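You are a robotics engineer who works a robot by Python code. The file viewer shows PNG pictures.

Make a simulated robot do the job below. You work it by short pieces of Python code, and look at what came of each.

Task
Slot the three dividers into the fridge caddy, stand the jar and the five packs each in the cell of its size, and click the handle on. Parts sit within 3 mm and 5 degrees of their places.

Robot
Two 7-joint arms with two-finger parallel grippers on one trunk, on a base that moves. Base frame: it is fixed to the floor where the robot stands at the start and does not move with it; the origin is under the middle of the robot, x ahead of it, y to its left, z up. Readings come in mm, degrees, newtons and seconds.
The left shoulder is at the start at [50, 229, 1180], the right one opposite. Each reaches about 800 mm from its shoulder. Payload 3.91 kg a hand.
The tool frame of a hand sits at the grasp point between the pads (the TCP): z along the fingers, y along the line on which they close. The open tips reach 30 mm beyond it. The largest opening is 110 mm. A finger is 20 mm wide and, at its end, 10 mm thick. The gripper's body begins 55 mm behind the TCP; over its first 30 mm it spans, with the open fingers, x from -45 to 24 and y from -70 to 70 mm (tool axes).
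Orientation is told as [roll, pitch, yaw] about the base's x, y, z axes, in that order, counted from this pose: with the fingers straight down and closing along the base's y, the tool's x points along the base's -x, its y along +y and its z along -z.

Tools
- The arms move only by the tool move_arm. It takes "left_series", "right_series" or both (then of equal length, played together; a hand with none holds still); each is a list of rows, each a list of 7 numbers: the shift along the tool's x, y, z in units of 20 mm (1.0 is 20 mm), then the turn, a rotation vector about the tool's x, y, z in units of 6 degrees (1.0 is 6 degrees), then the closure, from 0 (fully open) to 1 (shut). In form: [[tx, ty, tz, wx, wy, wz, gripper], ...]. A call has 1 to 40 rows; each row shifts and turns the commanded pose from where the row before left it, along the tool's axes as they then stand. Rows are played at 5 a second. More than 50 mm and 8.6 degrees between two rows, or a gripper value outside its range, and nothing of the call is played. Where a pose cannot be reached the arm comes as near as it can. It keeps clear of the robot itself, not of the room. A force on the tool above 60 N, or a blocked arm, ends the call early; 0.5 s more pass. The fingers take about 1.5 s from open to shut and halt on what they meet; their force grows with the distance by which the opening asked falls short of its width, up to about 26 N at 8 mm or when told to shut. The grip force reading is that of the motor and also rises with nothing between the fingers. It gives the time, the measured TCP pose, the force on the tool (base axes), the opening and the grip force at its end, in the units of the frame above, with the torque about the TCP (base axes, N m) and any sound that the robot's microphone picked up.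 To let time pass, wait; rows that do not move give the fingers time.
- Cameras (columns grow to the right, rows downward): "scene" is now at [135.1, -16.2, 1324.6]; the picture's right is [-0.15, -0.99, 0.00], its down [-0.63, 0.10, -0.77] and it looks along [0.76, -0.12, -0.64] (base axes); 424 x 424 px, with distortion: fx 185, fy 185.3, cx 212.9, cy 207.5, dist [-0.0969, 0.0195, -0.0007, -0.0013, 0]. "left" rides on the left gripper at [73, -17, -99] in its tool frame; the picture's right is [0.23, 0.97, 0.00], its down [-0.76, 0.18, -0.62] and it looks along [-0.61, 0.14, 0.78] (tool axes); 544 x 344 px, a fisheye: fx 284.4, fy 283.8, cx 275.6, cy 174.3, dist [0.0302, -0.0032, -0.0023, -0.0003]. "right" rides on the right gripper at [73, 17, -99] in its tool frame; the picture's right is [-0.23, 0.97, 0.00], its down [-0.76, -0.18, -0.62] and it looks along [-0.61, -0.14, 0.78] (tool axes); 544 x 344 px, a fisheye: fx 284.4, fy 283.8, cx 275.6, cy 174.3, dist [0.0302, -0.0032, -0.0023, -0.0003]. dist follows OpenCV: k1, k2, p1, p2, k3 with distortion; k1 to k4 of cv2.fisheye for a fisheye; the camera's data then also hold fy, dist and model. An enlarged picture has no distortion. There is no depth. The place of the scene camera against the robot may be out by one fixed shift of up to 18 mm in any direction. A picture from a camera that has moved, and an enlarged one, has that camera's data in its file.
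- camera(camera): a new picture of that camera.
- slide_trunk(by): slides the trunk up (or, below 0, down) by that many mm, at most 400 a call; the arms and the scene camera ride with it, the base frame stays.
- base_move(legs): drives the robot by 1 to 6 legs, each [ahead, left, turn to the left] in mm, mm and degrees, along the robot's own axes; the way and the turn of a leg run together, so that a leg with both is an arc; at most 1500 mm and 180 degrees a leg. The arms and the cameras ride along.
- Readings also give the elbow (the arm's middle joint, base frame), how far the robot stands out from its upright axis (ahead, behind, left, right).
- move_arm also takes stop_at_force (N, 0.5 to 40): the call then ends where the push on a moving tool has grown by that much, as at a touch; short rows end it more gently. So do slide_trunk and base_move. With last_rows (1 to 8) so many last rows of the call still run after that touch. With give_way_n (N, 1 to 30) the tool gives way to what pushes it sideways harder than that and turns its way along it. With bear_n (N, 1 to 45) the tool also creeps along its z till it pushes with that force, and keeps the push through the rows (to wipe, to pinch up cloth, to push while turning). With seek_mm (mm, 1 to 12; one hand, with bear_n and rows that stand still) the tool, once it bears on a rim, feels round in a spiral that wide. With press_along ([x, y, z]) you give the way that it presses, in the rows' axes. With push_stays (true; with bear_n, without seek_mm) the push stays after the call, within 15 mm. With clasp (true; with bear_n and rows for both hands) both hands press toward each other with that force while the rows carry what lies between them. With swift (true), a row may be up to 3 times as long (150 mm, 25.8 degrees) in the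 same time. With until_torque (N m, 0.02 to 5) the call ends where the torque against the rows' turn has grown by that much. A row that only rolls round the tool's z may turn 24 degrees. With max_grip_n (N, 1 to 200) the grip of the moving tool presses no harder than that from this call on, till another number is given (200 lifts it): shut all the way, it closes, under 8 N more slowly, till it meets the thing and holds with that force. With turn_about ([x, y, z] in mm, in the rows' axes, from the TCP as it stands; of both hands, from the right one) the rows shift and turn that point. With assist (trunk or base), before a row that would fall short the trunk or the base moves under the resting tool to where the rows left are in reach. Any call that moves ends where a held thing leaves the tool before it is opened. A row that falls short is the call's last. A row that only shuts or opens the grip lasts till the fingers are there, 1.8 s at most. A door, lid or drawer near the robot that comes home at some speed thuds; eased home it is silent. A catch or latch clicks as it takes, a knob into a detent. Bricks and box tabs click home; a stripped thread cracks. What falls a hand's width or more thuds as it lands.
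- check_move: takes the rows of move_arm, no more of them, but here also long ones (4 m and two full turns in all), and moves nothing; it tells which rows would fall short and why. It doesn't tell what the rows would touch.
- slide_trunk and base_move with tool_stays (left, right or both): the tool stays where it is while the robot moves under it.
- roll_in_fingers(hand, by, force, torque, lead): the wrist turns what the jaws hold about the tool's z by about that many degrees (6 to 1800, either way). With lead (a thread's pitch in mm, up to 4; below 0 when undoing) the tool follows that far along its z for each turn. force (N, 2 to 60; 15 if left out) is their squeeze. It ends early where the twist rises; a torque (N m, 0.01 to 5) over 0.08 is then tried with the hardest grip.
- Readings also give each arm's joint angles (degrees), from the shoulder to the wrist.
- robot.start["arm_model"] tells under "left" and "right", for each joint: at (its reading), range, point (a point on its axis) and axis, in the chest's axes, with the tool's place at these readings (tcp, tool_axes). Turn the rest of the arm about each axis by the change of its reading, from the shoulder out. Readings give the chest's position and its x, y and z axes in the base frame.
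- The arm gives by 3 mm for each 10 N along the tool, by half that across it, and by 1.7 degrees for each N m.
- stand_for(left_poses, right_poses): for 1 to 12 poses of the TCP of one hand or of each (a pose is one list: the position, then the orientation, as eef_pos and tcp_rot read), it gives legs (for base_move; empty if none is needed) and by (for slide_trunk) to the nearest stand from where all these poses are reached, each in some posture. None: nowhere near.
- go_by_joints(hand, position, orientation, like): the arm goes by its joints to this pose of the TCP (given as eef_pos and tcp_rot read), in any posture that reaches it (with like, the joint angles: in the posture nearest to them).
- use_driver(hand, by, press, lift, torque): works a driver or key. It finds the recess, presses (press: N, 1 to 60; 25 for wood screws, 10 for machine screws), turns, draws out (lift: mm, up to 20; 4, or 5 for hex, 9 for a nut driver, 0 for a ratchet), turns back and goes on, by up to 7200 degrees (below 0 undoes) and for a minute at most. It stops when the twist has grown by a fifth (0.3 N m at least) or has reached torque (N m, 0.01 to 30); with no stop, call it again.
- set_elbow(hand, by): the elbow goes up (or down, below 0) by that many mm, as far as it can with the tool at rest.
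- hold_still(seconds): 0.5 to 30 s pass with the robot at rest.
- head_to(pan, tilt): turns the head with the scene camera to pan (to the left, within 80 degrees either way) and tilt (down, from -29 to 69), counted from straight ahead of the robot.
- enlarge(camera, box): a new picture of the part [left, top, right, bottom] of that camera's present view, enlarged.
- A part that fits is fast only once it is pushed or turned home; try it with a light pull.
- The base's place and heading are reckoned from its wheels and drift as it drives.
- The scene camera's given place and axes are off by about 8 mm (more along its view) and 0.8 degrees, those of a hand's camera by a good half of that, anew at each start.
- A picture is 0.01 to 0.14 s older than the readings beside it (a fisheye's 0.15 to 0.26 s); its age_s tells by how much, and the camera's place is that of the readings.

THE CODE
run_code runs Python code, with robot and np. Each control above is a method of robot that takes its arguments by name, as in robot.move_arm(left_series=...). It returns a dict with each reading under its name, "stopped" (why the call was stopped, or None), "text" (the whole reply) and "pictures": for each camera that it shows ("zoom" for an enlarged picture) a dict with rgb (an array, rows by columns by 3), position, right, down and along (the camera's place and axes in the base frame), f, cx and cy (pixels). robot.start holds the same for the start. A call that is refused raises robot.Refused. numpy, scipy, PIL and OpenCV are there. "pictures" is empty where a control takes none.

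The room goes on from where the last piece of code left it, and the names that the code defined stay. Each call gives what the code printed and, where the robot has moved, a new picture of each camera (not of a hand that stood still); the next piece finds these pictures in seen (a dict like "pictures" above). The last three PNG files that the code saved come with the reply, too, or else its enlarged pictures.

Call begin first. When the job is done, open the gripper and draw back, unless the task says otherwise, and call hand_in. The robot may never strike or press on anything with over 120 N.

Request:
begin()

```text
The code runs in /workdir/runs/start0.
t: 0.0
left_eef_pos: [519.2, 133.3, 1166.1]
left_tcp_rot: [0.0, 0.0, 0.0]
left_wrist_force: [-0.2, 0.6, 0.3]
left_moment: [0.02, -0.02, 0.0]
left_opening: 110.1
left_gripper_force: 0.2
left_joint angles: [109.4, 25.8, -88.0, 74.6, -75.6, 104.5, -129.0]
left_elbow: [319.3, 348.8, 1277.1]
right_eef_pos: [345.6, -235.5, 1236.2]
right_tcp_rot: [0.1, 0.0, -0.2]
right_wrist_force: [0.0, -0.3, 0.7]
right_moment: [0.01, 0.01, 0.0]
right_opening: 110.0
right_gripper_force: 0.0
right_joint angles: [-16.5, 134.5, 46.6, 109.7, 137.3, -93.3, 46.2]
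right_elbow: [128.9, -440.8, 1393.9]
trunk travel left (down, up): [-400.0, 103.0]
robot x, y, heading: [-4.2, 2.2, -0.1]
stands out: [566.0, 295.0, 409.0, 514.0]
chest position: [-0.9, 0.5, 1181.0]
chest axes: [[1.0, 0.0, 0.0], [0.0, 1.0, 0.0], [0.0, 0.0, 1.0]]
head pan, tilt: [-8.7, 39.8]
at 0 s; pictures: scene, right, left
```

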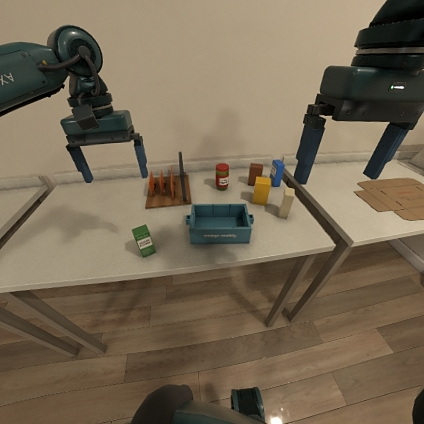

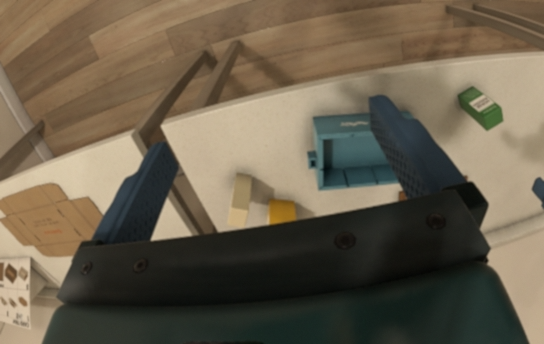

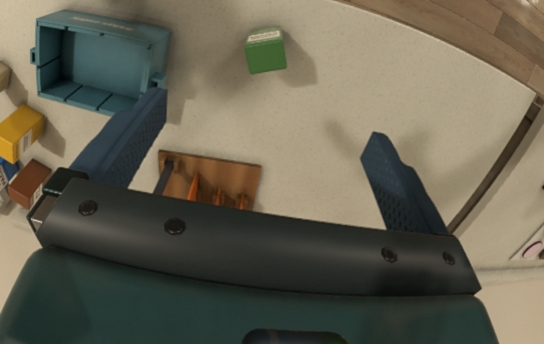

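```python
import numpy as np
from PIL import Image
print(robot.start.keys())
for k,v in robot.start['pictures'].items():
    print(k,{a:(b if a!='rgb' else b.shape) for a,b in v.items()})
print(robot.start['arm_model'])
r=robot.enlarge(camera='scene',box=[120,140,310,270])
z=r['pictures']['zoom']; print({a:(b if a!='rgb' else b.shape) for a,b in z.items()})
r=robot.enlarge(camera='scene',box=[135,145,210,220])
r=robot.enlarge(camera='scene',box=[180,180,260,260])
```

```text
dict_keys(['stopped', 'text', 't', 'left_eef_pos', 'left_tcp_rot', 'left_wrist_force', 'left_moment', 'left_opening', 'left_gripper_force', 'left_joint angles', 'left_elbow', 'right_eef_pos', 'right_tcp_rot', 'right_wrist_force', 'right_moment', 'right_opening', 'right_gripper_force', 'right_joint angles', 'right_elbow', 'trunk travel left (down, up)', 'robot x, y, heading', 'stands out', 'chest position', 'chest axes', 'head pan, tilt', 'pictures', 'arm_model'])
scene {'position': array([ 135.1,  -16.2, 1324.6]), 'right': array([-0.1514, -0.9885,  0.    ]), 'down': array([-0.6328,  0.0969, -0.7683]), 'along': array([ 0.7594, -0.1163, -0.6401]), 'f': 185.0, 'cx': 212.9, 'cy': 207.5, 'fy': 185.3, 'dist': array([-0.0969,  0.0195, -0.0007, -0.0013,  0.    ]), 'model': 'radial', 'age_s': 0.104, 'rgb': (424, 424, 3)}
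right {'position': array([ 271.2, -217.7, 1335.4]), 'right': array([ 2.293e-01,  9.733e-01, -3.000e-04]), 'down': array([ 0.7606, -0.179 ,  0.624 ]), 'along': array([ 0.6074, -0.1433, -0.7814]), 'f': 284.4, 'cx': 275.6, 'cy': 174.3, 'fy': 283.8, 'dist': array([ 0.0302, -0.0032, -0.0023, -0.0003]), 'model': 'fisheye', 'age_s': 0.259, 'rgb': (344, 544, 3)}
left {'position': array([ 446.5,  115.4, 1263.8]), 'right': array([-0.2287,  0.9735,  0.    ]), 'down': array([0.7619, 0.1789, 0.6225]), 'along': array([ 0.606 ,  0.1423, -0.7826]), 'f': 284.4, 'cx': 275.6, 'cy': 174.3, 'fy': 283.8, 'dist': array([ 0.0302, -0.0032, -0.0023, -0.0003]), 'model': 'fisheye', 'age_s': 0.172, 'rgb': (344, 544, 3)}
{'left': {'at': [109.38, 25.79, -87.96, 74.6, -75.6, 104.52, -129.0], 'range': [[-66.0, 170.0], [-23.0, 147.0], [-147.0, 147.0], [2.0, 144.0], [-164.0, 164.0], [-115.0, 115.0], [-172.0, 172.0]], 'point': [[50.0, 164.6, 0.0], [50.0, 229.0, 0.0], [129.0, 269.5, 27.8], [321.3, 345.9, 96.2], [394.1, 286.9, 125.1], [518.4, 133.5, 176.3], [518.4, 133.5, 121.3]], 'axis': [[0.0, -1.0, 0.0], [-0.3319, 0.0, 0.9433], [-0.8494, -0.4351, -0.2988], [0.3463, -0.032, -0.9376], [-0.6097, 0.7519, -0.2509], [0.7767, 0.6298, 0.0], [-0.0001, 0.0001, 1.0]], 'slides': [False, False, False, False, False, False, False], 'tcp': [518.5, 133.5, -13.7], 'tool_axes': [[-1.0, -0.0007, -0.0001], [-0.0007, 1.0, -0.0001], [0.0001, -0.0001, -1.0]]}, 'right': {'at': [-16.5, 134.46, 46.59, 109.68, 137.3, -93.31, 46.19], 'range': [[-66.0, 170.0], [-23.0, 147.0], [-147.0, 147.0], [2.0, 144.0], [-164.0, 164.0], [-115.0, 115.0], [-172.0, 172.0]], 'point': [[50.0, -164.6, 0.0], [50.0, -229.0, 0.0], [68.5, -295.4, 62.5], [127.8, -440.1, 214.2], [203.4, -381.0, 234.5], [344.6, -234.3, 246.4], [344.6, -234.3, 191.4]], 'axis': [[0.0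, -1.0, 0.0], [-0.9588, 0.0, 0.284], [0.1989, -0.7138, 0.6715], [-0.5573, 0.4813, 0.6766], [0.6921, 0.7195, 0.0583], [0.7207, -0.6933, 0.0004], [0.0007, 0.0001, -1.0]], 'slides': [False, False, False, False, False, False, False], 'tcp': [344.7, -234.3, 56.4], 'tool_axes': [[-1.0, 0.0014, -0.0007], [0.0014, 1.0, 0.0001], [0.0007, 0.0001, -1.0]]}}
{'position': array([ 135.1,  -16.2, 1324.6]), 'right': array([-0.1514, -0.9885,  0.    ]), 'down': array([-0.6328,  0.0969, -0.7683]), 'along': array([ 0.7594, -0.1163, -0.6401]), 'f': 397.3, 'cx': 206.4, 'cy': 217.4, 'age_s': 0.104, 'rgb': (424, 424, 3)}
at 0 s; pictures: 002_zoom.png, 003_zoom.png, 004_zoom.png
```

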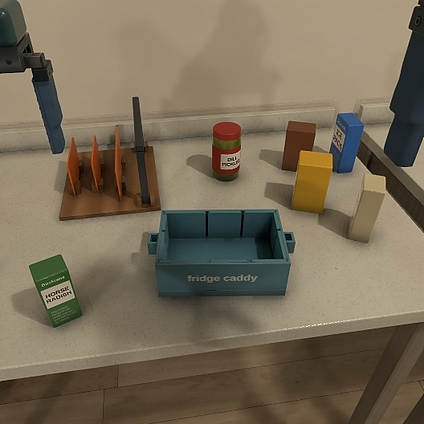

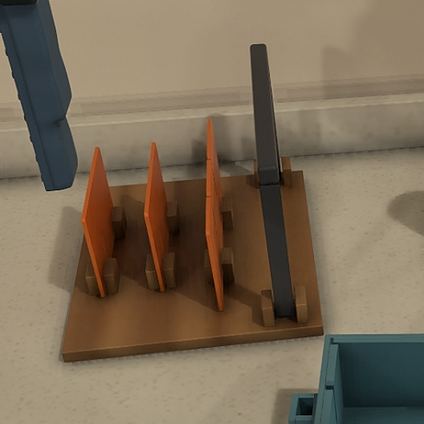

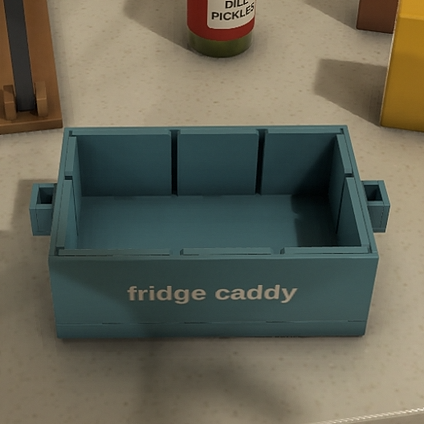

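```python
import cv2, time
from scipy.spatial.transform import Rotation as Rot
from scipy.optimize import least_squares
np.set_printoptions(precision=2,suppress=True,linewidth=150)
R0=np.diag([-1.,1,-1])
def RofRPY(rpy): return Rot.from_euler('xyz',rpy,degrees=True).as_matrix()@R0
def RPYofR(R): return Rot.from_matrix(R@R0.T).as_euler('xyz',degrees=True)
def camR(p): return np.array([p['right'],p['down'],p['along']]).T
def ray(p,u,v):
    K=np.array([[p['f'],0,p['cx']],[0,p.get('fy',p['f']),p['cy']],[0,0,1.]])
    pt=np.array([[[u,v]]],float)
    m=p.get('model')
    if m=='fisheye': n=cv2.fisheye.undistortPoints(pt,K,np.array(p['dist'],float))[0,0]
    elif m=='radial': n=cv2.undistortPointsIter(pt,K,np.array(p['dist'],float),None,None,(3,100,1e-9))[0,0]
    else: n=np.array([(u-p['cx'])/p['f'],(v-p['cy'])/p['f']])
    d=camR(p)@np.array([n[0],n[1],1.]); return np.array(p['position'],float),d/np.linalg.norm(d)
def proj(p,X):
    X=np.atleast_2d(np.array(X,float)); c=(X-p['position'])@camR(p)
    K=np.array([[p['f'],0,p['cx']],[0,p.get('fy',p['f']),p['cy']],[0,0,1.]])
    m=p.get('model')
    if m=='fisheye': return cv2.fisheye.projectPoints(c[None],np.zeros(3),np.zeros(3),K,np.array(p['dist'],float))[0][0]
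    if m=='radial': return cv2.projectPoints(c,np.zeros(3),np.zeros(3),K,np.array(p['dist'],float))[0][:,0]
    return np.stack([p['f']*c[:,0]/c[:,2]+p['cx'],p['f']*c[:,1]/c[:,2]+p['cy']],1)
def onz(p,u,v,z):
    o,d=ray(p,u,v); return o+d*(z-o[2])/d[2]
def tri(obs):
    A=np.zeros((3,3));b=np.zeros(3);rs=[]
    for p,u,v in obs:
        o,d=ray(p,u,v);M=np.eye(3)-np.outer(d,d);A+=M;b+=M@o;rs.append((o,M))
    X=np.linalg.solve(A,b); return X,[round(float(np.linalg.norm(M@(X-o))),1) for o,M in rs]
P0=robot.start['pictures']
print(tri([(P0['scene'],144,240),(P0['right'],482,108),(P0['left'],266,50)]))
print(tri([(P0['scene'],192,205),(P0['right'],404,181),(P0['left'],140,116)]))
print(tri([(P0['scene'],247,204),(P0['right'],318,190),(P0['left'],37,95)]))
print(tri([(P0['scene'],252,228),(P0['right'],314,117),(P0['left'],37,19)]))
for k in P0: Image.fromarray(P0[k]['rgb']).resize((P0[k]['rgb'].shape[1]*2,P0[k]['rgb'].shape[0]*2),Image.LANCZOS).save(f'p0_{k}.png')
```

```text
(array([533.69, 130.51, 897.12]), [10.5, 7.3, 7.0])
(array([665.39, -34.01, 908.96]), [15.8, 14.1, 8.2])
(array([ 640.92, -221.86,  917.05]), [14.5, 10.1, 6.3])
(array([ 509.86, -203.87,  911.23]), [7.3, 12.1, 13.6])
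at 0 s; pictures: p0_scene.png, p0_right.png, p0_left.png
```

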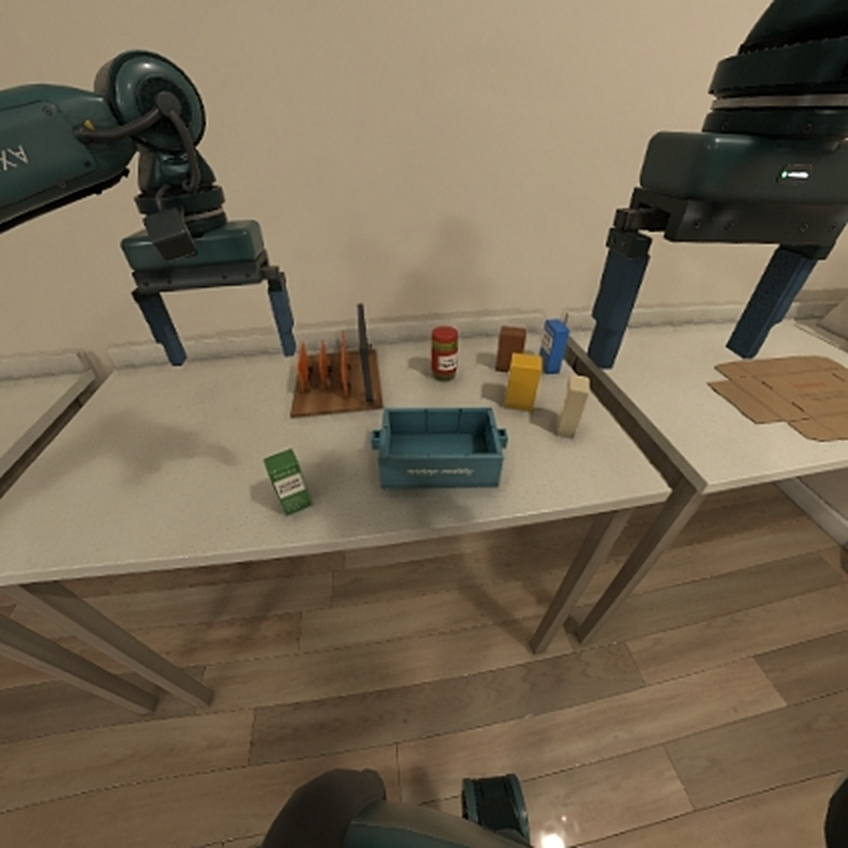

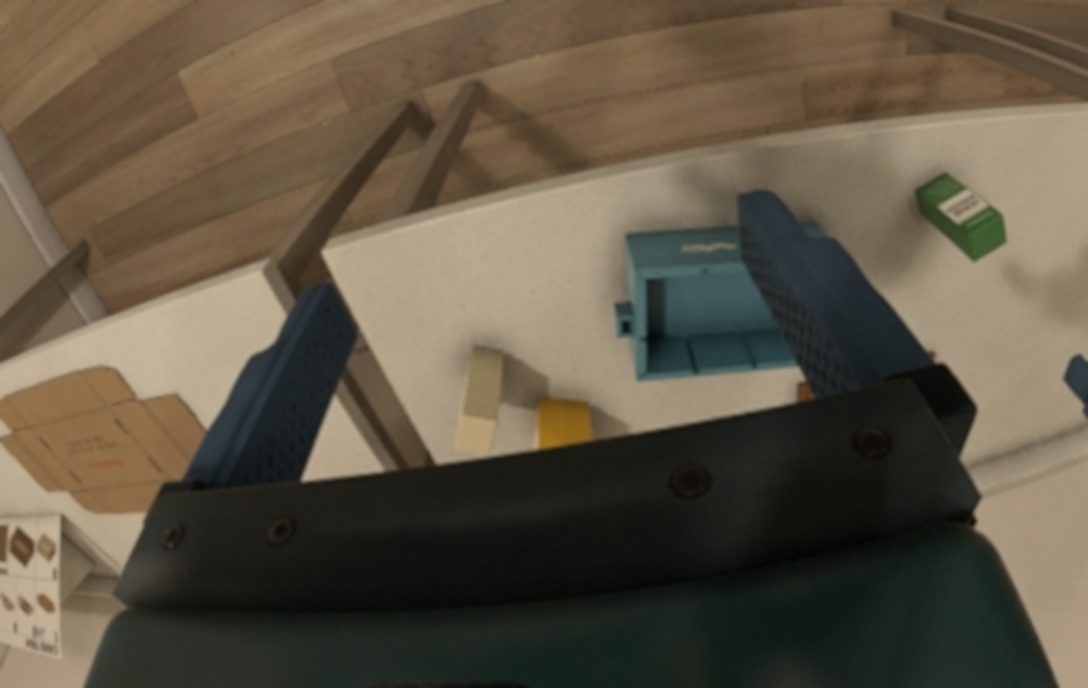

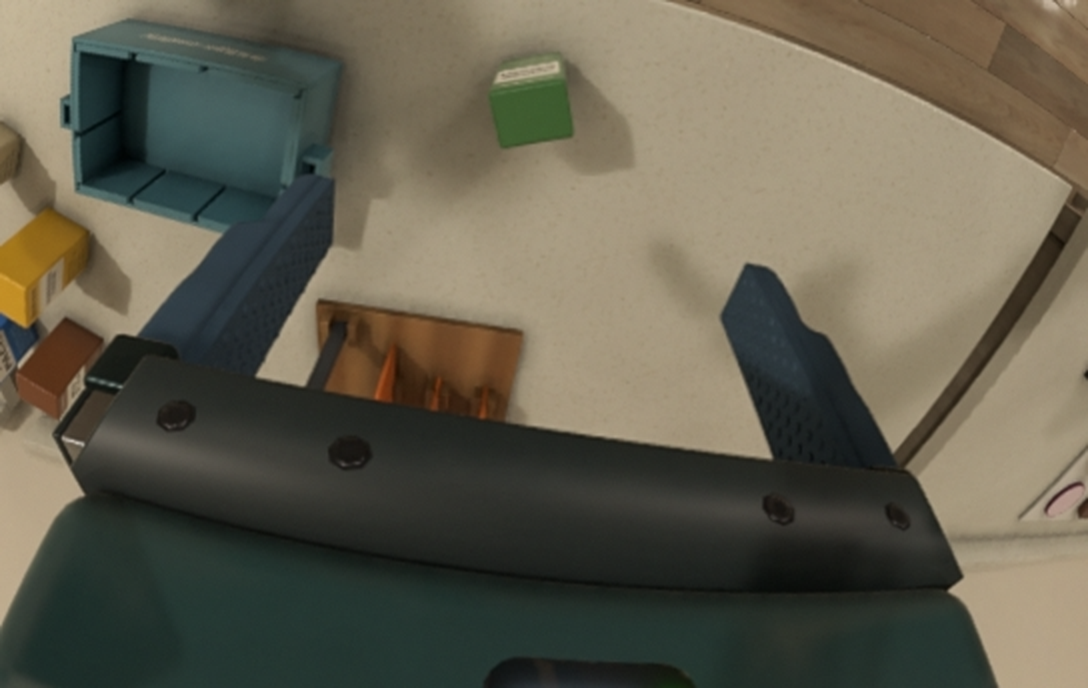

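```python
st=dict(robot.start)
def upd(r):
    global st
    for k,v in r.items():
        if k!='pictures': st[k]=v
    return r
def pose(h): return np.array(st[h+'_eef_pos'],float),RofRPY(st[h+'_tcp_rot'])
grip={'left':0.0,'right':0.0}
def rows_to(p0,Ra,p1,Rb,g,step=25.,astep=6.,n=None,ease=True):
    d=np.array(p1,float)-p0; rv=Rot.from_matrix(Ra.T@Rb).as_rotvec(); ang=np.degrees(np.linalg.norm(rv))
    if n is None: n=max(1,int(np.ceil(max(np.linalg.norm(d)/step,ang/astep)-1e-6)))
    rows=[];R=Ra.copy()
    for i in range(n):
        t=R.T@d/n/20; w=np.degrees(rv)/n/6
        rows.append([*map(float,t),*map(float,w),float(g)]); R=R@Rot.from_rotvec(rv/n).as_matrix()
    return rows
def brief(h,r=None):
    s=st
    print(f"{h}: pos {np.array(s[h+'_eef_pos'])} rot {np.array(s[h+'_tcp_rot'])} F {np.array(s[h+'_wrist_force'])} M {np.array(s[h+'_moment'])} open {s[h+'_opening']} gf {s[h+'_gripper_force']} t {s['t']} stopped {s['stopped']}")
    if r is not None:
        for l in r['text'].split('\n'):
            if any(w in l.lower() for w in ('sound','click','thud','short','heard','microphone')): print('   >>',l)
def toR(o): 
    o=np.array(o,float); return o if o.shape==(3,3) else RofRPY(o)
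def mv(h,p=None,o=None,g=None,step=25.,astep=6.,hold=0,quiet=False,**kw):
    p0,Ra=pose(h)
    if p is None: p=p0
    Rb=Ra if o is None else toR(o)
    if g is not None: grip[h]=g
    rows=rows_to(p0,Ra,p,Rb,grip[h],step,astep)+[[0,0,0,0,0,0,grip[h]]]*hold
    for i in range(0,len(rows),40):
        r=upd(robot.move_arm(**{h+'_series':rows[i:i+40]},**kw))
        if r['stopped']: break
    if not quiet or r['stopped']: brief(h,r)
    return r
def chk(h,p,o):
    p0,Ra=pose(h)
    r=robot.check_move(**{h+'_series':rows_to(p0,Ra,p,toR(o),grip[h],40,8)}); print(r['text']); return r
def gopen(mm): return float(np.clip(1-mm/110.,0,1))
def setgrip(h,g,n=1,**kw):
    grip[h]=g
    r=upd(robot.move_arm(**{h+'_series':[[0,0,0,0,0,0,g]]*n},**kw)); brief(h,r); return r
print(robot.stand_for(left_poses=[[780,150,930,0,0,0],[780,30,930,0,0,0],[590,-120,930,0,0,0],[590,-120,930,0,0,-90],[530,130,930,0,0,0]],right_poses=[[830,-330,930,0,0,0],[800,-150,930,0,0,0],[590,-60,930,0,0,0]]))
for z in (830,850):
  for n,(u,v) in dict(rack_fl=(145,208),rack_fr=(192,204),rack_br=(189,175),jar=(222,188),brown=(254,185),blue=(276,186),yel=(260,204),cream=(283,218),green=(148,254),cfl=(192,244),cfr=(250,243),edge1=(0,288),edge2=(334,245)).items():
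    print(z,n,onz(P0['scene'],u,v,z))
```

```text
{'stopped': None, 'text': 'legs: [[300.0, -150.0, 0.0], [0.0, 0.0, 15.0]]\nby: 0.0', 'legs': [[300.0, -150.0, 0.0], [0.0, 0.0, 15.0]], 'by': 0.0, 'pictures': {}}
830 rack_fl [761.81 177.1  830.  ]
830 rack_fr [758.49 -21.23 830.  ]
830 rack_br [1007.5  -21.3  830. ]
830 jar [ 859.21 -171.19  830.  ]
830 brown [ 862.07 -332.48  830.  ]
830 blue [ 838.01 -438.6   830.  ]
830 yel [ 714.35 -310.07  830.  ]
830 cream [ 615.41 -371.25  830.  ]
830 green [520.49 138.21 830.  ]
830 cfl [541.71  -6.8  830.  ]
830 cfr [ 515.5  -202.84  830.  ]
830 edge1 [448.72 571.61 830.  ]
830 edge2 [ 455.58 -493.47  830.  ]
850 rack_fl [736.47 169.29 850.  ]
850 rack_fr [733.28 -21.03 850.  ]
850 rack_br [972.22 -21.09 850.  ]
850 jar [ 829.93 -164.92  850.  ]
850 brown [ 832.68 -319.7   850.  ]
850 blue [ 809.58 -421.52  850.  ]
850 yel [ 690.93 -298.18  850.  ]
850 cream [ 595.99 -356.9   850.  ]
850 green [504.9  131.96 850.  ]
850 cfl [525.27  -7.18 850.  ]
850 cfr [ 500.12 -195.29  850.  ]
850 edge1 [436.04 547.84 850.  ]
850 edge2 [ 442.62 -474.17  850.  ]
at 0 s; pictures: scene
```

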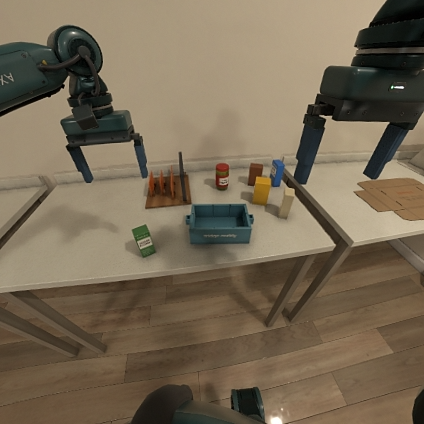

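```python
r=upd(robot.head_to(pan=0,tilt=69)); print(r['text'])
r=robot.camera(camera='scene'); p=r['pictures']['scene']; Pdown=p
Image.fromarray(p['rgb']).resize((848,848),Image.LANCZOS).save('a.png')
print({a:(b if a!='rgb' else b.shape) for a,b in p.items()})
```

```text
t: 1.3
left_eef_pos: [519.3, 133.3, 1166.1]
left_tcp_rot: [0.0, 0.0, 0.0]
left_wrist_force: [-0.4, 0.0, -0.1]
left_moment: [-0.01, -0.01, -0.01]
left_opening: 110.1
left_gripper_force: 0.0
left_joint angles: [109.4, 25.8, -88.0, 74.6, -75.6, 104.5, -129.0]
left_elbow: [319.3, 348.8, 1277.1]
right_eef_pos: [345.6, -235.5, 1236.2]
right_tcp_rot: [0.1, 0.0, -0.2]
right_wrist_force: [0.8, 0.1, 0.8]
right_moment: [-0.03, 0.02, -0.02]
right_opening: 110.0
right_gripper_force: 0.0
right_joint angles: [-16.5, 134.5, 46.6, 109.7, 137.3, -93.3, 46.2]
right_elbow: [128.9, -440.8, 1393.9]
trunk travel left (down, up): [-400.0, 103.0]
robot x, y, heading: [-4.2, 2.2, -0.1]
stands out: [566.0, 295.0, 410.0, 514.0]
chest position: [-0.9, 0.5, 1181.0]
chest axes: [[1.0, 0.0, 0.0], [0.0, 1.0, 0.0], [0.0, 0.0, 1.0]]
head pan, tilt: [0.0, 68.7]
{'position': array([  95.7,   -0. , 1280. ]), 'right': array([ 0., -1.,  0.]), 'down': array([-0.93, -0.  , -0.36]), 'along': array([ 0.36,  0.  , -0.93]), 'f': 185.0, 'cx': 212.9, 'cy': 207.5, 'fy': 185.3, 'dist': array([-0.1 ,  0.02, -0.  , -0.  ,  0.  ]), 'model': 'radial', 'age_s': 0.115, 'rgb': (424, 424, 3)}
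at 1 s; pictures: scene, a.png
```

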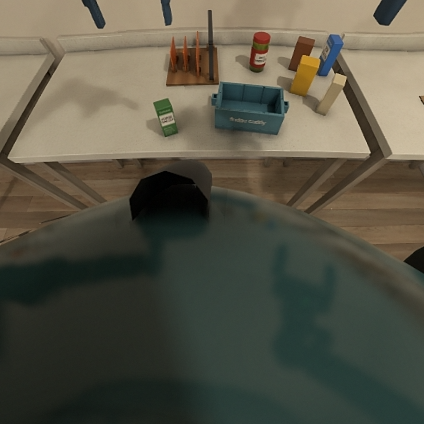

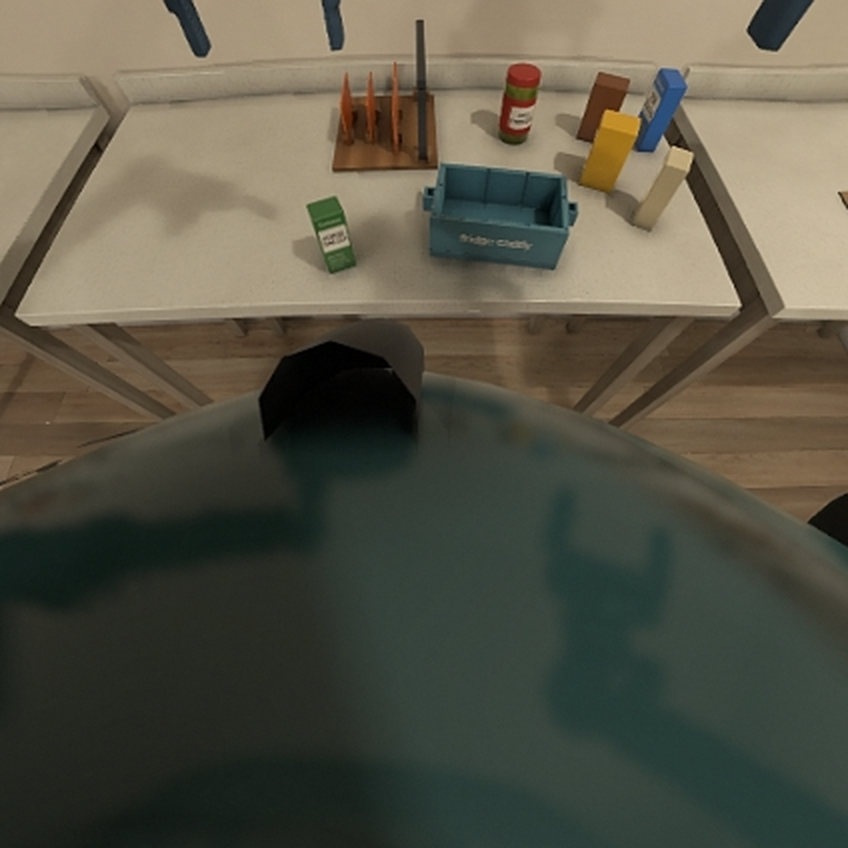

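```python
upd(robot.head_to(pan=-8,tilt=45))
chk('left',[519,200,1166],[0,0,-120])
chk('right',[420,-300,1200],[0,0,120])
```

```text
left hand would fall short: row 6, 7, 8, 9, 10, 11, 12, 13, 14, 15 (row 6: joint 6, 7 at its end (1 is at the shoulder); short by 2.0 mm and 5.0 degrees; another posture of the arm reaches the last pose; with assist the robot looks for a place from which the rows are in reach)
every row is in reach
at 3 s; pictures: scene
```

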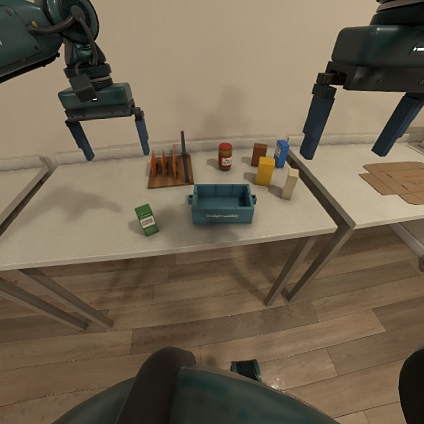

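```python
r=mv('right',[420,-300,1200],[0,0,130]); print(st['right_joint angles'],st['stands out'])
```

```text
right: pos [ 419.8 -299.2 1200. ] rot [  0.2   0.  130.1] F [ 0.1  0.  -0.5] M [ 0.02 -0.01  0.02] open 110.0 gf 0.0 t 7.5 stopped None
[-40.0, 125.7, 62.5, 97.7, 119.1, -101.4, -90.8] [566.0, 295.0, 410.0, 541.0]
at 7 s; pictures: scene, right
```

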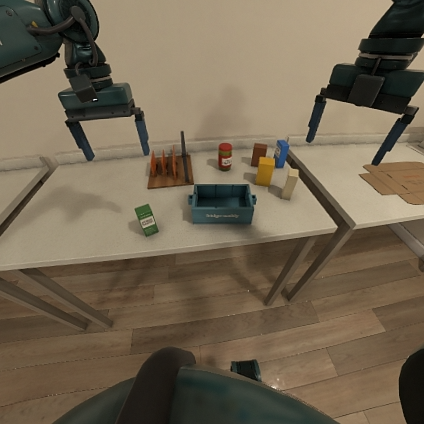

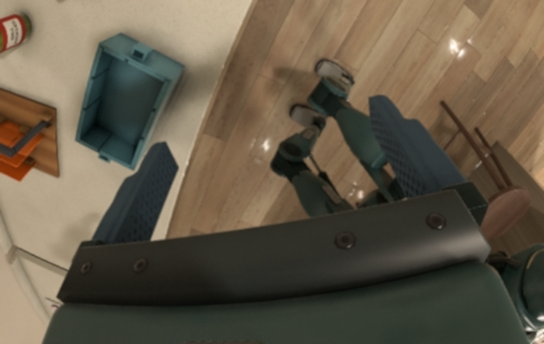

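```python
PA=seen
r=robot.enlarge(camera='right',box=[220,20,480,240])
R=Rot.from_euler('y',25,degrees=True).as_matrix()@RofRPY([0,0,130])
chk('right',[420,-300,1150],R)
```

```text
every row is in reach
at 7 s; pictures: scene, 016_zoom.png
```

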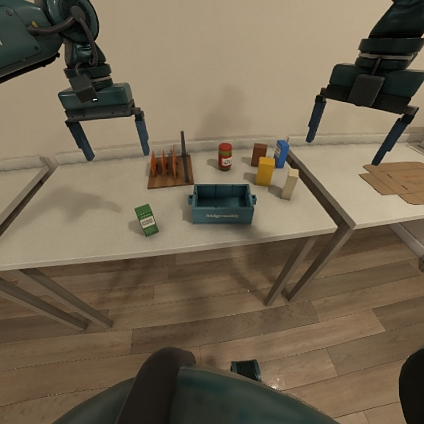

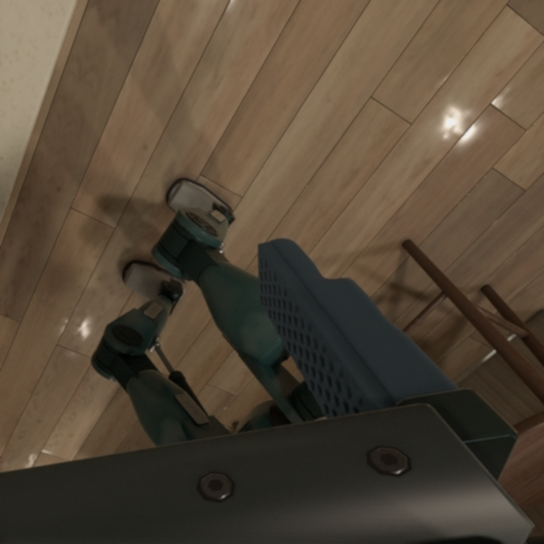

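```python
R=Rot.from_euler('y',35,degrees=True).as_matrix()@RofRPY([0,0,120])
r=chk('right',[400,-330,1130],R)
if 'every row' in r['text']: mv('right',[400,-330,1130],R)
```

```text
every row is in reach
right: pos [ 398.7 -329.8 1131.1] rot [ 31.3 -16.9 115.2] F [0.3 0.4 0.3] M [-0.03 -0.02 -0.03] open 110.0 gf 0.1 t 9.3 stopped None
at 9 s; pictures: scene, right
```

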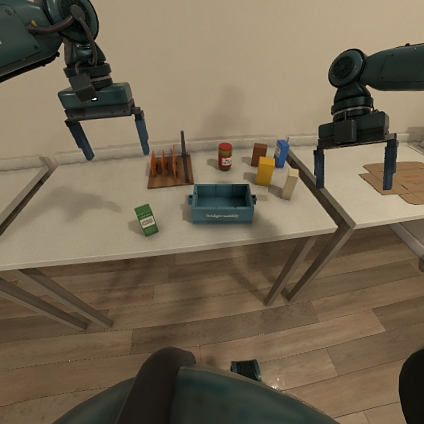

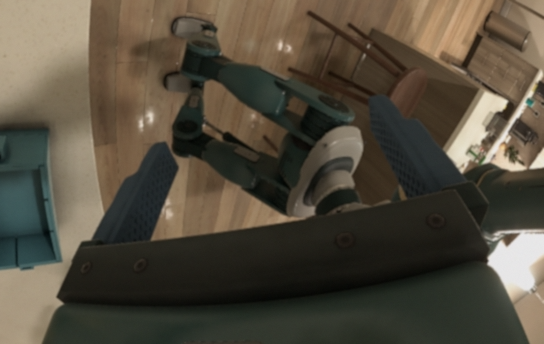

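```python
p=seen['right']
def ony(p,u,v,y):
    o,d=ray(p,u,v); return o+d*(y-o[1])/d[1]
for n,(u,v,y) in dict(pelvis=(287,207,30),pelvis2=(300,170,-20),waist=(320,205,0),hipR=(300,125,-100),kneeR=(185,60,-120),kneeL=(172,140,120),chest=(345,205,0),hipL=(280,175,60)).items(): print(n,ony(p,u,v,y))
print(tri([(p,200,50),(PA['right'],320,97)]), tri([(p,183,137),(PA['right'],286,158)]))
for z in (830,850): print(onz(p,93,60,z),onz(p,97,200,z))
```

```text
pelvis [ 83.35  30.   919.5 ]
pelvis2 [ 20.43 -20.   862.62]
waist [ 28.77   0.   961.26]
hipR [  -1.54 -100.    790.29]
kneeR [ 170.47 -120.    437.76]
kneeL [203.02 120.   500.49]
chest [-37.52   0.   984.93]
hipL [  2.05  60.   794.02]
(array([ 195.14, -174.61,  573.17]), [22.6, 22.6]) (array([147.  , 142.05, 460.88]), [2.2, 2.2])
[ 454.85 -270.    830.  ] [467.52 -22.26 830.  ]
[ 455.91 -277.22  850.  ] [467.9  -42.86 850.  ]
at 9 s; pictures: none, as the robot has not moved
```

```python
print(tri([(P0['scene'],181,152),(Pdown,210,10)]))
mv('right',[400,-280,1170],[0,0,30])
mv('left',[430,200,1170],[0,0,0])
r=upd(robot.base_move(legs=[[0,-110,0],[200,0,0]])); print(r['text'])
```

```text
(array([952.45,   7.51, 984.13]), [1.6, 1.6])
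right: pos [ 400.8 -279.4 1171. ] rot [-0.2 -0.3 30. ] F [-0.5 -0.2 -0.3] M [ 0.   -0.02  0.  ] open 110.0 gf 0.0 t 12.9 stopped None
left: pos [ 426.8  200.5 1171. ] rot [-0.1 -0.2  0.1] F [-0.6  0.4 -0.5] M [ 0.01  0.01 -0.01] open 110.1 gf 0.0 t 14.4 stopped None
t: 17.5
left_eef_pos: [624.5, 89.7, 1170.6]
left_tcp_rot: [0.1, 0.0, 0.0]
left_wrist_force: [0.1, 0.1, -0.4]
left_moment: [-0.02, 0.01, 0.0]
left_opening: 110.1
left_gripper_force: 0.1
left_joint angles: [115.5, 45.3, -89.8, 100.7, -68.5, 104.4, -121.8]
left_elbow: [455.0, 325.9, 1280.9]
right_eef_pos: [597.3, -390.4, 1169.7]
right_tcp_rot: [-0.4, -0.1, 30.1]
right_wrist_force: [-0.5, 1.0, 0.0]
right_moment: [-0.01, 0.01, 0.03]
right_opening: 110.0
right_gripper_force: 0.0
right_joint angles: [-21.4, 134.5, 34.1, 106.6, 130.2, -83.1, 5.7]
right_elbow: [344.3, -550.5, 1380.1]
trunk travel left (down, up): [-399.0, 104.0]
robot x, y, heading: [199.1, -112.6, 0.1]
stands out: [475.0, 295.0, 497.0, 517.0]
chest position: [196.3, -109.9, 1178.8]
chest axes: [[1.0, -0.0015, -0.0007], [0.0015, 1.0, 0.0], [0.0007, 0.0, 1.0]]
head pan, tilt: [-7.9, 45.0]
at 17 s; pictures: scene, right, left
```

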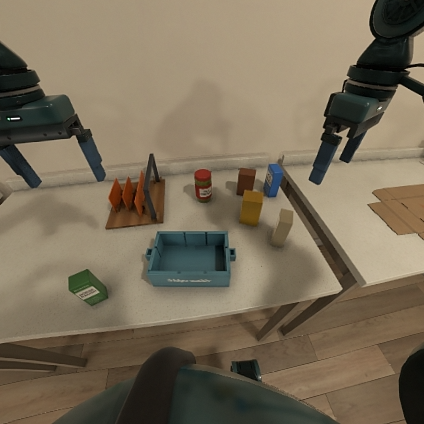

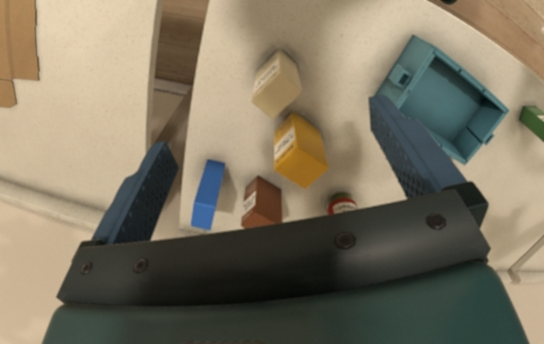

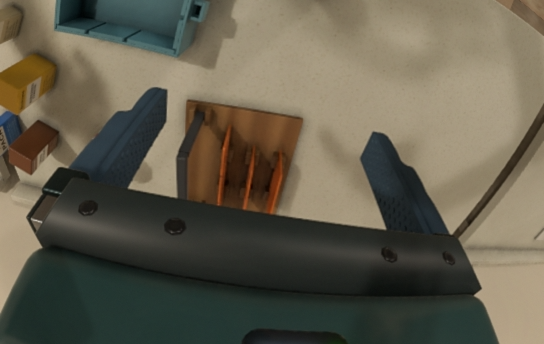

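```python
for h,p in [('left',[850,135,910,0,0,0]),('left',[850,50,1020,0,0,0]),('left',[850,5,1080,0,0,0]),('left',[580,-110,930,0,0,-7]),('left',[580,-110,930,0,0,83]),('left',[580,-110,930,0,0,-97]),('left',[530,135,930,0,0,10]),
            ('right',[855,-165,1030,0,0,0]),('right',[850,-325,1030,0,0,0]),('right',[830,-425,1030,0,0,0]),('right',[550,-50,930,0,0,-7]),('right',[550,-170,930,0,0,83]),('right',[550,-170,930,0,0,-97])]:
    r=robot.stand_for(**{h+'_poses':[p]}); print(h,p,r['text'].replace('\n',' '))
```

```text
left [850, 135, 910, 0, 0, 0] legs: [[75.0, 0.0, 0.0], [0.0, 0.0, -15.0]] by: 0.0
left [850, 50, 1020, 0, 0, 0] legs: [[75.0, 0.0, 0.0], [0.0, 0.0, -15.0]] by: 0.0
left [850, 5, 1080, 0, 0, 0] legs: [[75.0, 0.0, 0.0], [0.0, 0.0, -15.0]] by: 0.0
left [580, -110, 930, 0, 0, -7] legs: [] by: 0.0
left [580, -110, 930, 0, 0, 83] legs: [] by: 0.0
left [580, -110, 930, 0, 0, -97] legs: [] by: 0.0
left [530, 135, 930, 0, 0, 10] legs: [] by: 0.0
right [855, -165, 1030, 0, 0, 0] legs: [[75.0, 75.0, 0.0], [0.0, 0.0, 15.0]] by: 0.0
right [850, -325, 1030, 0, 0, 0] legs: [[75.0, 0.0, 0.0], [0.0, 0.0, 15.0]] by: 0.0
right [830, -425, 1030, 0, 0, 0] legs: [[75.0, 0.0, 0.0], [0.0, 0.0, 15.0]] by: 0.0
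right [550, -50, 930, 0, 0, -7] legs: [] by: 0.0
right [550, -170, 930, 0, 0, 83] legs: [] by: 0.0
right [550, -170, 930, 0, 0, -97] legs: [] by: 0.0
at 17 s; pictures: scene
```

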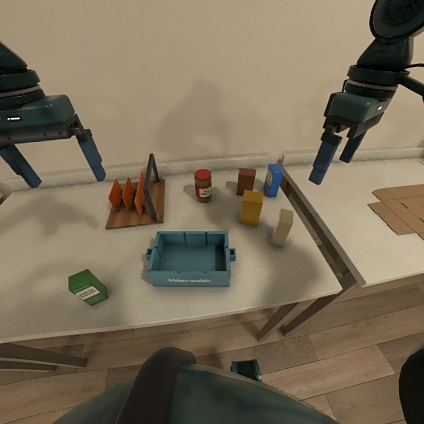

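```python
r=upd(robot.base_move(legs=[[90,0,0]])); print(r['text'])
upd(robot.head_to(pan=0,tilt=52))
for h,p in [('left',[850,135,910,0,0,0]),('left',[850,50,1020,0,0,0]),('left',[850,5,1080,0,0,0]),('left',[580,-110,930,0,0,-7]),('left',[580,-110,930,0,0,83]),('left',[580,-110,930,0,0,-97]),('left',[530,135,930,0,0,10]),
            ('right',[855,-165,1030,0,0,0]),('right',[850,-325,1030,0,0,0]),('right',[830,-425,1030,0,0,0]),('right',[550,-50,930,0,0,-7]),('right',[550,-170,930,0,0,83]),('right',[550,-170,930,0,0,-97])]:
    r=robot.stand_for(**{h+'_poses':[p]}); print(h,p,r['text'].replace('\n',' '))
```

```text
t: 18.9
left_eef_pos: [716.7, 89.6, 1169.9]
left_tcp_rot: [0.1, 0.0, -0.1]
left_wrist_force: [0.3, -0.6, -0.2]
left_moment: [-0.03, -0.01, 0.01]
left_opening: 110.1
left_gripper_force: 0.1
left_joint angles: [115.5, 45.3, -89.8, 100.7, -68.5, 104.4, -121.8]
left_elbow: [547.8, 326.5, 1280.5]
right_eef_pos: [688.0, -391.2, 1170.1]
right_tcp_rot: [-0.4, -0.1, 30.1]
right_wrist_force: [0.2, -0.3, 0.0]
right_moment: [-0.06, 0.0, 0.0]
right_opening: 110.0
right_gripper_force: 0.0
right_joint angles: [-21.4, 134.5, 34.1, 106.6, 130.2, -83.1, 5.7]
right_elbow: [433.6, -554.3, 1381.5]
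trunk travel left (down, up): [-399.0, 104.0]
robot x, y, heading: [286.7, -110.1, -0.1]
stands out: [475.0, 295.0, 497.0, 517.0]
chest position: [287.7, -110.2, 1177.9]
chest axes: [[1.0, -0.0015, -0.0007], [0.0015, 1.0, 0.0], [0.0007, 0.0, 1.0]]
head pan, tilt: [-7.9, 45.0]
left [850, 135, 910, 0, 0, 0] legs: [[0.0, 0.0, -15.0]] by: 0.0
left [850, 50, 1020, 0, 0, 0] legs: [[0.0, 0.0, -15.0]] by: 0.0
left [850, 5, 1080, 0, 0, 0] legs: [[0.0, 0.0, -15.0]] by: 0.0
left [580, -110, 930, 0, 0, -7] legs: [] by: 0.0
left [580, -110, 930, 0, 0, 83] legs: [] by: 0.0
left [580, -110, 930, 0, 0, -97] legs: [] by: 0.0
left [530, 135, 930, 0, 0, 10] legs: [] by: 100.0
right [855, -165, 1030, 0, 0, 0] legs: [[0.0, 0.0, 15.0]] by: 0.0
right [850, -325, 1030, 0, 0, 0] legs: [[0.0, 0.0, 15.0]] by: 0.0
right [830, -425, 1030, 0, 0, 0] legs: [[0.0, 0.0, 15.0]] by: 0.0
right [550, -50, 930, 0, 0, -7] legs: [] by: 0.0
right [550, -170, 930, 0, 0, 83] legs: [] by: 0.0
right [550, -170, 930, 0, 0, -97] legs: [] by: 0.0
at 20 s; pictures: scene, right, left
```

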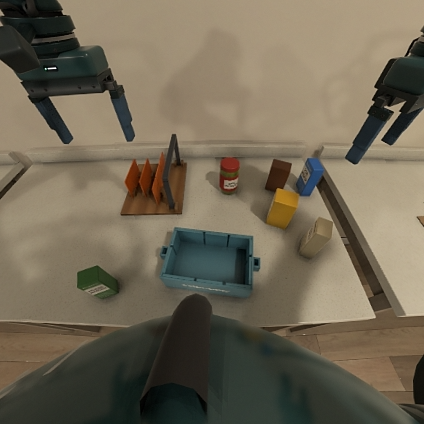

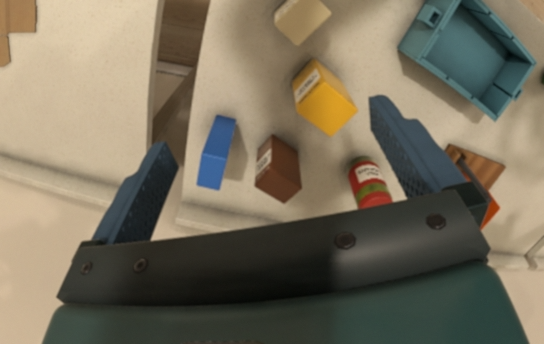

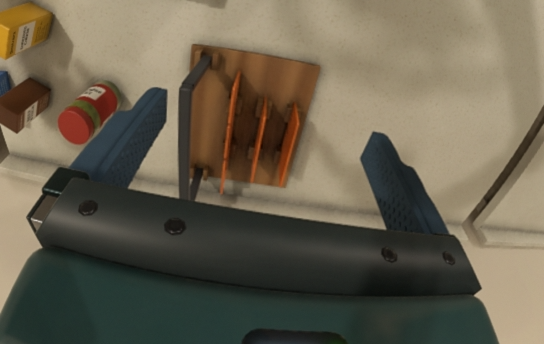

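```python
PB=seen
for x in (800,820,840,860):
    for z in (910,1050):
        print(x,z,end=' '); chk('left',[x,50,z],[0,0,0])
chk('right',[855,-165,960],[0,0,0]); chk('right',[850,-325,960],[0,0,0])
r=robot.enlarge(camera='left',box=[165,35,335,205]); Z1=r['pictures']['zoom']
print({a:(b if a!='rgb' else b.shape) for a,b in Z1.items()})
r=robot.enlarge(camera='scene',box=[110,125,205,220]); Z2=r['pictures']['zoom']
r=robot.enlarge(camera='scene',box=[150,205,270,325]); Z3=r['pictures']['zoom']
```

```text
800 910 every row is in reach
800 1050 every row is in reach
820 910 every row is in reach
820 1050 every row is in reach
840 910 every row is in reach
840 1050 every row is in reach
860 910 every row is in reach
860 1050 every row is in reach
right hand would fall short: row 6, 7, 8, 9 (row 6: joint 1, 2 at its end (1 is at the shoulder); short by 39.0 mm and 3.0 degrees; another posture of the arm reaches the last pose; with assist the robot looks for a place from which the rows are in reach)
right hand would fall short: row 6, 7 (row 6: joint 1, 2 at its end (1 is at the shoulder); short by 3.0 mm and 0.0 degrees; another posture of the arm reaches the last pose; with assist the robot looks for a place from which the rows are in reach)
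{'position': array([ 643.8,   71.4, 1268.5]), 'right': array([-0.23,  0.97, -0.  ]), 'down': array([0.76, 0.18, 0.62]), 'along': array([ 0.61,  0.14, -0.78]), 'f': 808.5, 'cx': 358.3, 'cy': 451.7, 'age_s': 0.167, 'rgb': (544, 544, 3)}
at 20 s; pictures: scene, 066_zoom.png, 067_zoom.png, 068_zoom.png
```

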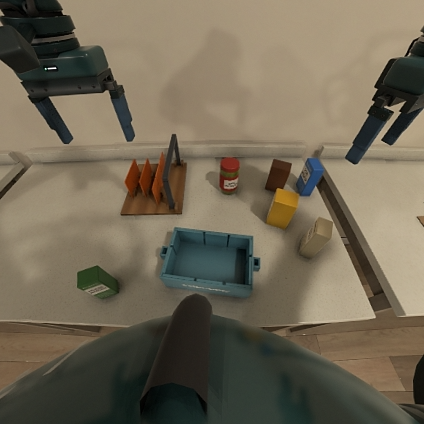

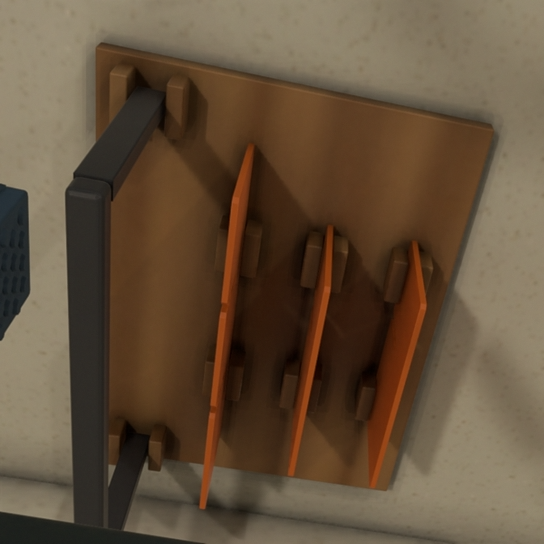

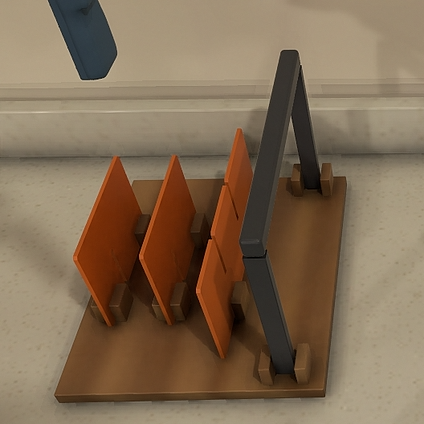

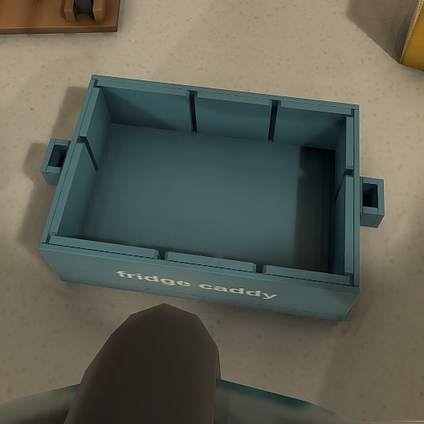

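```python
CT={'left':np.array([73,-17,-99.]),'right':np.array([73,17,-99.])}
DV={'left':np.array([-0.423,0.096,0.899]),'right':np.array([-0.423,-0.096,0.899])}
def lookpose(h,T,D,yaw,tilt=0,side=0):
    R=RofRPY([side,tilt,yaw]); return np.array(T,float)-R@(CT[h]+D*DV[h]),R
views=[]
def zoomat(h,X,half,tag=None,store=True):
    p=robot.camera(camera=h)['pictures'][h]
    uv=proj(p,X)[0]; H,W=p['rgb'].shape[:2]
    u=np.clip(uv[0],half,W-half); v=np.clip(uv[1],half,H-half)
    z=robot.enlarge(camera=h,box=[int(u-half),int(v-half),int(u+half),int(v+half)])['pictures']['zoom']
    z['hand']=h; z['tag']=tag
    if h!='scene': z['tcp']=pose(h)
    if store: views.append(z)
    return z
CAD=np.array([585,-110,890.])
for yaw,tilt in [(0,25),(45,20),(90,20),(135,10),(180,10),(180,0),(90,0),(0,0),(-30,15)]:
    p,R=lookpose('left',CAD,300,yaw,tilt); print(yaw,tilt,p,end=' '); chk('left',p,R)
```

```text
0 25 [ 608.29 -121.8  1067.49] every row is in reach
45 20 [ 598.81 -112.88 1068.84] every row is in reach
90 20 [ 596.8  -102.27 1068.84] every row is in reach
135 10 [ 609.92 -118.23 1067.47] every row is in reach
180 10 [ 608.44  -98.2  1067.47] left hand would fall short: row 10, 11, 12, 13, 14, 15, 16, 17, 18, 19, 20, 21, 22, 23 (row 10: joint 6, 7 at its end (1 is at the shoulder); short by 4.0 mm and 4.0 degrees; another posture of the arm reaches the last pose; with assist the robot looks for a place from which the rows are in reach)
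180 0 [ 638.9  -98.2 1060.7] every row is in reach
90 0 [ 596.8 -163.9 1060.7] every row is in reach
0 0 [ 531.1 -121.8 1060.7] every row is in reach
-30 15 [ 572.27 -116.28 1068.83] every row is in reach
at 20 s; pictures: scene
```

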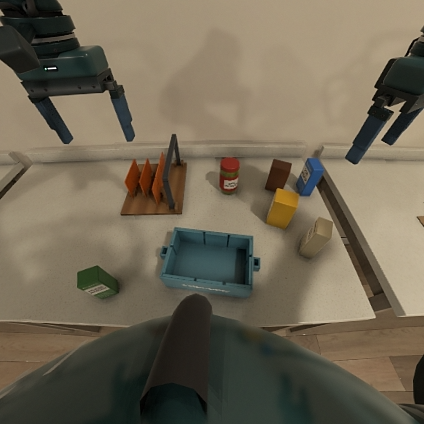

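```python
for yaw,tilt in [(0,25),(45,20),(90,20)]:
    p,R=lookpose('left',CAD,300,yaw,tilt); mv('left',p,R,hold=3); time.sleep(0.3)
    z=zoomat('left',CAD,135,tag=f'cad{yaw}_{tilt}')
    print(z['position'],z['f'],z['cx'],z['cy'],z['age_s'], 'in tool',z['tcp'][1].T@(z['position']-z['tcp'][0]), st['chest position'])
```

```text
left: pos [ 608.4 -123.5 1070. ] rot [ 0.  24.7 -0.2] F [-0.2 -0.3 -0.4] M [ 0.03 -0.03 -0.02] open 110.1 gf 0.0 t 22.8 stopped None
[ 583.  -139.7 1186.5] 464.4 273.3 360.4 0.182 in tool [ 71.71 -16.29 -95.25] [288.4, -111.1, 1177.1]
left: pos [ 598.  -112.5 1066.8] rot [ 0.2 20.3 45.4] F [ 0.3 -0.6  0.1] M [-0.01 -0.01 -0.01] open 110.1 gf 0.0 t 25.1 stopped None
[ 586.5 -148.7 1184.6] 464.4 278.0 360.6 0.189 in tool [ 72.62 -16.88 -98.8 ] [288.4, -109.2, 1179.5]
left: pos [ 596.4 -101.9 1070.7] rot [-0.3 20.1 89.5] F [ 1.1  0.3 -0.9] M [-0.03 -0.01  0.02] open 110.1 gf 0.2 t 27.4 stopped None
[ 613.7 -135.9 1186.5] 464.2 270.9 360.2 0.195 in tool [ 71.58 -18.1  -97.02] [287.7, -109.8, 1179.1]
at 27 s; pictures: scene, left, 082_zoom.png, 085_zoom.png, 088_zoom.png
```

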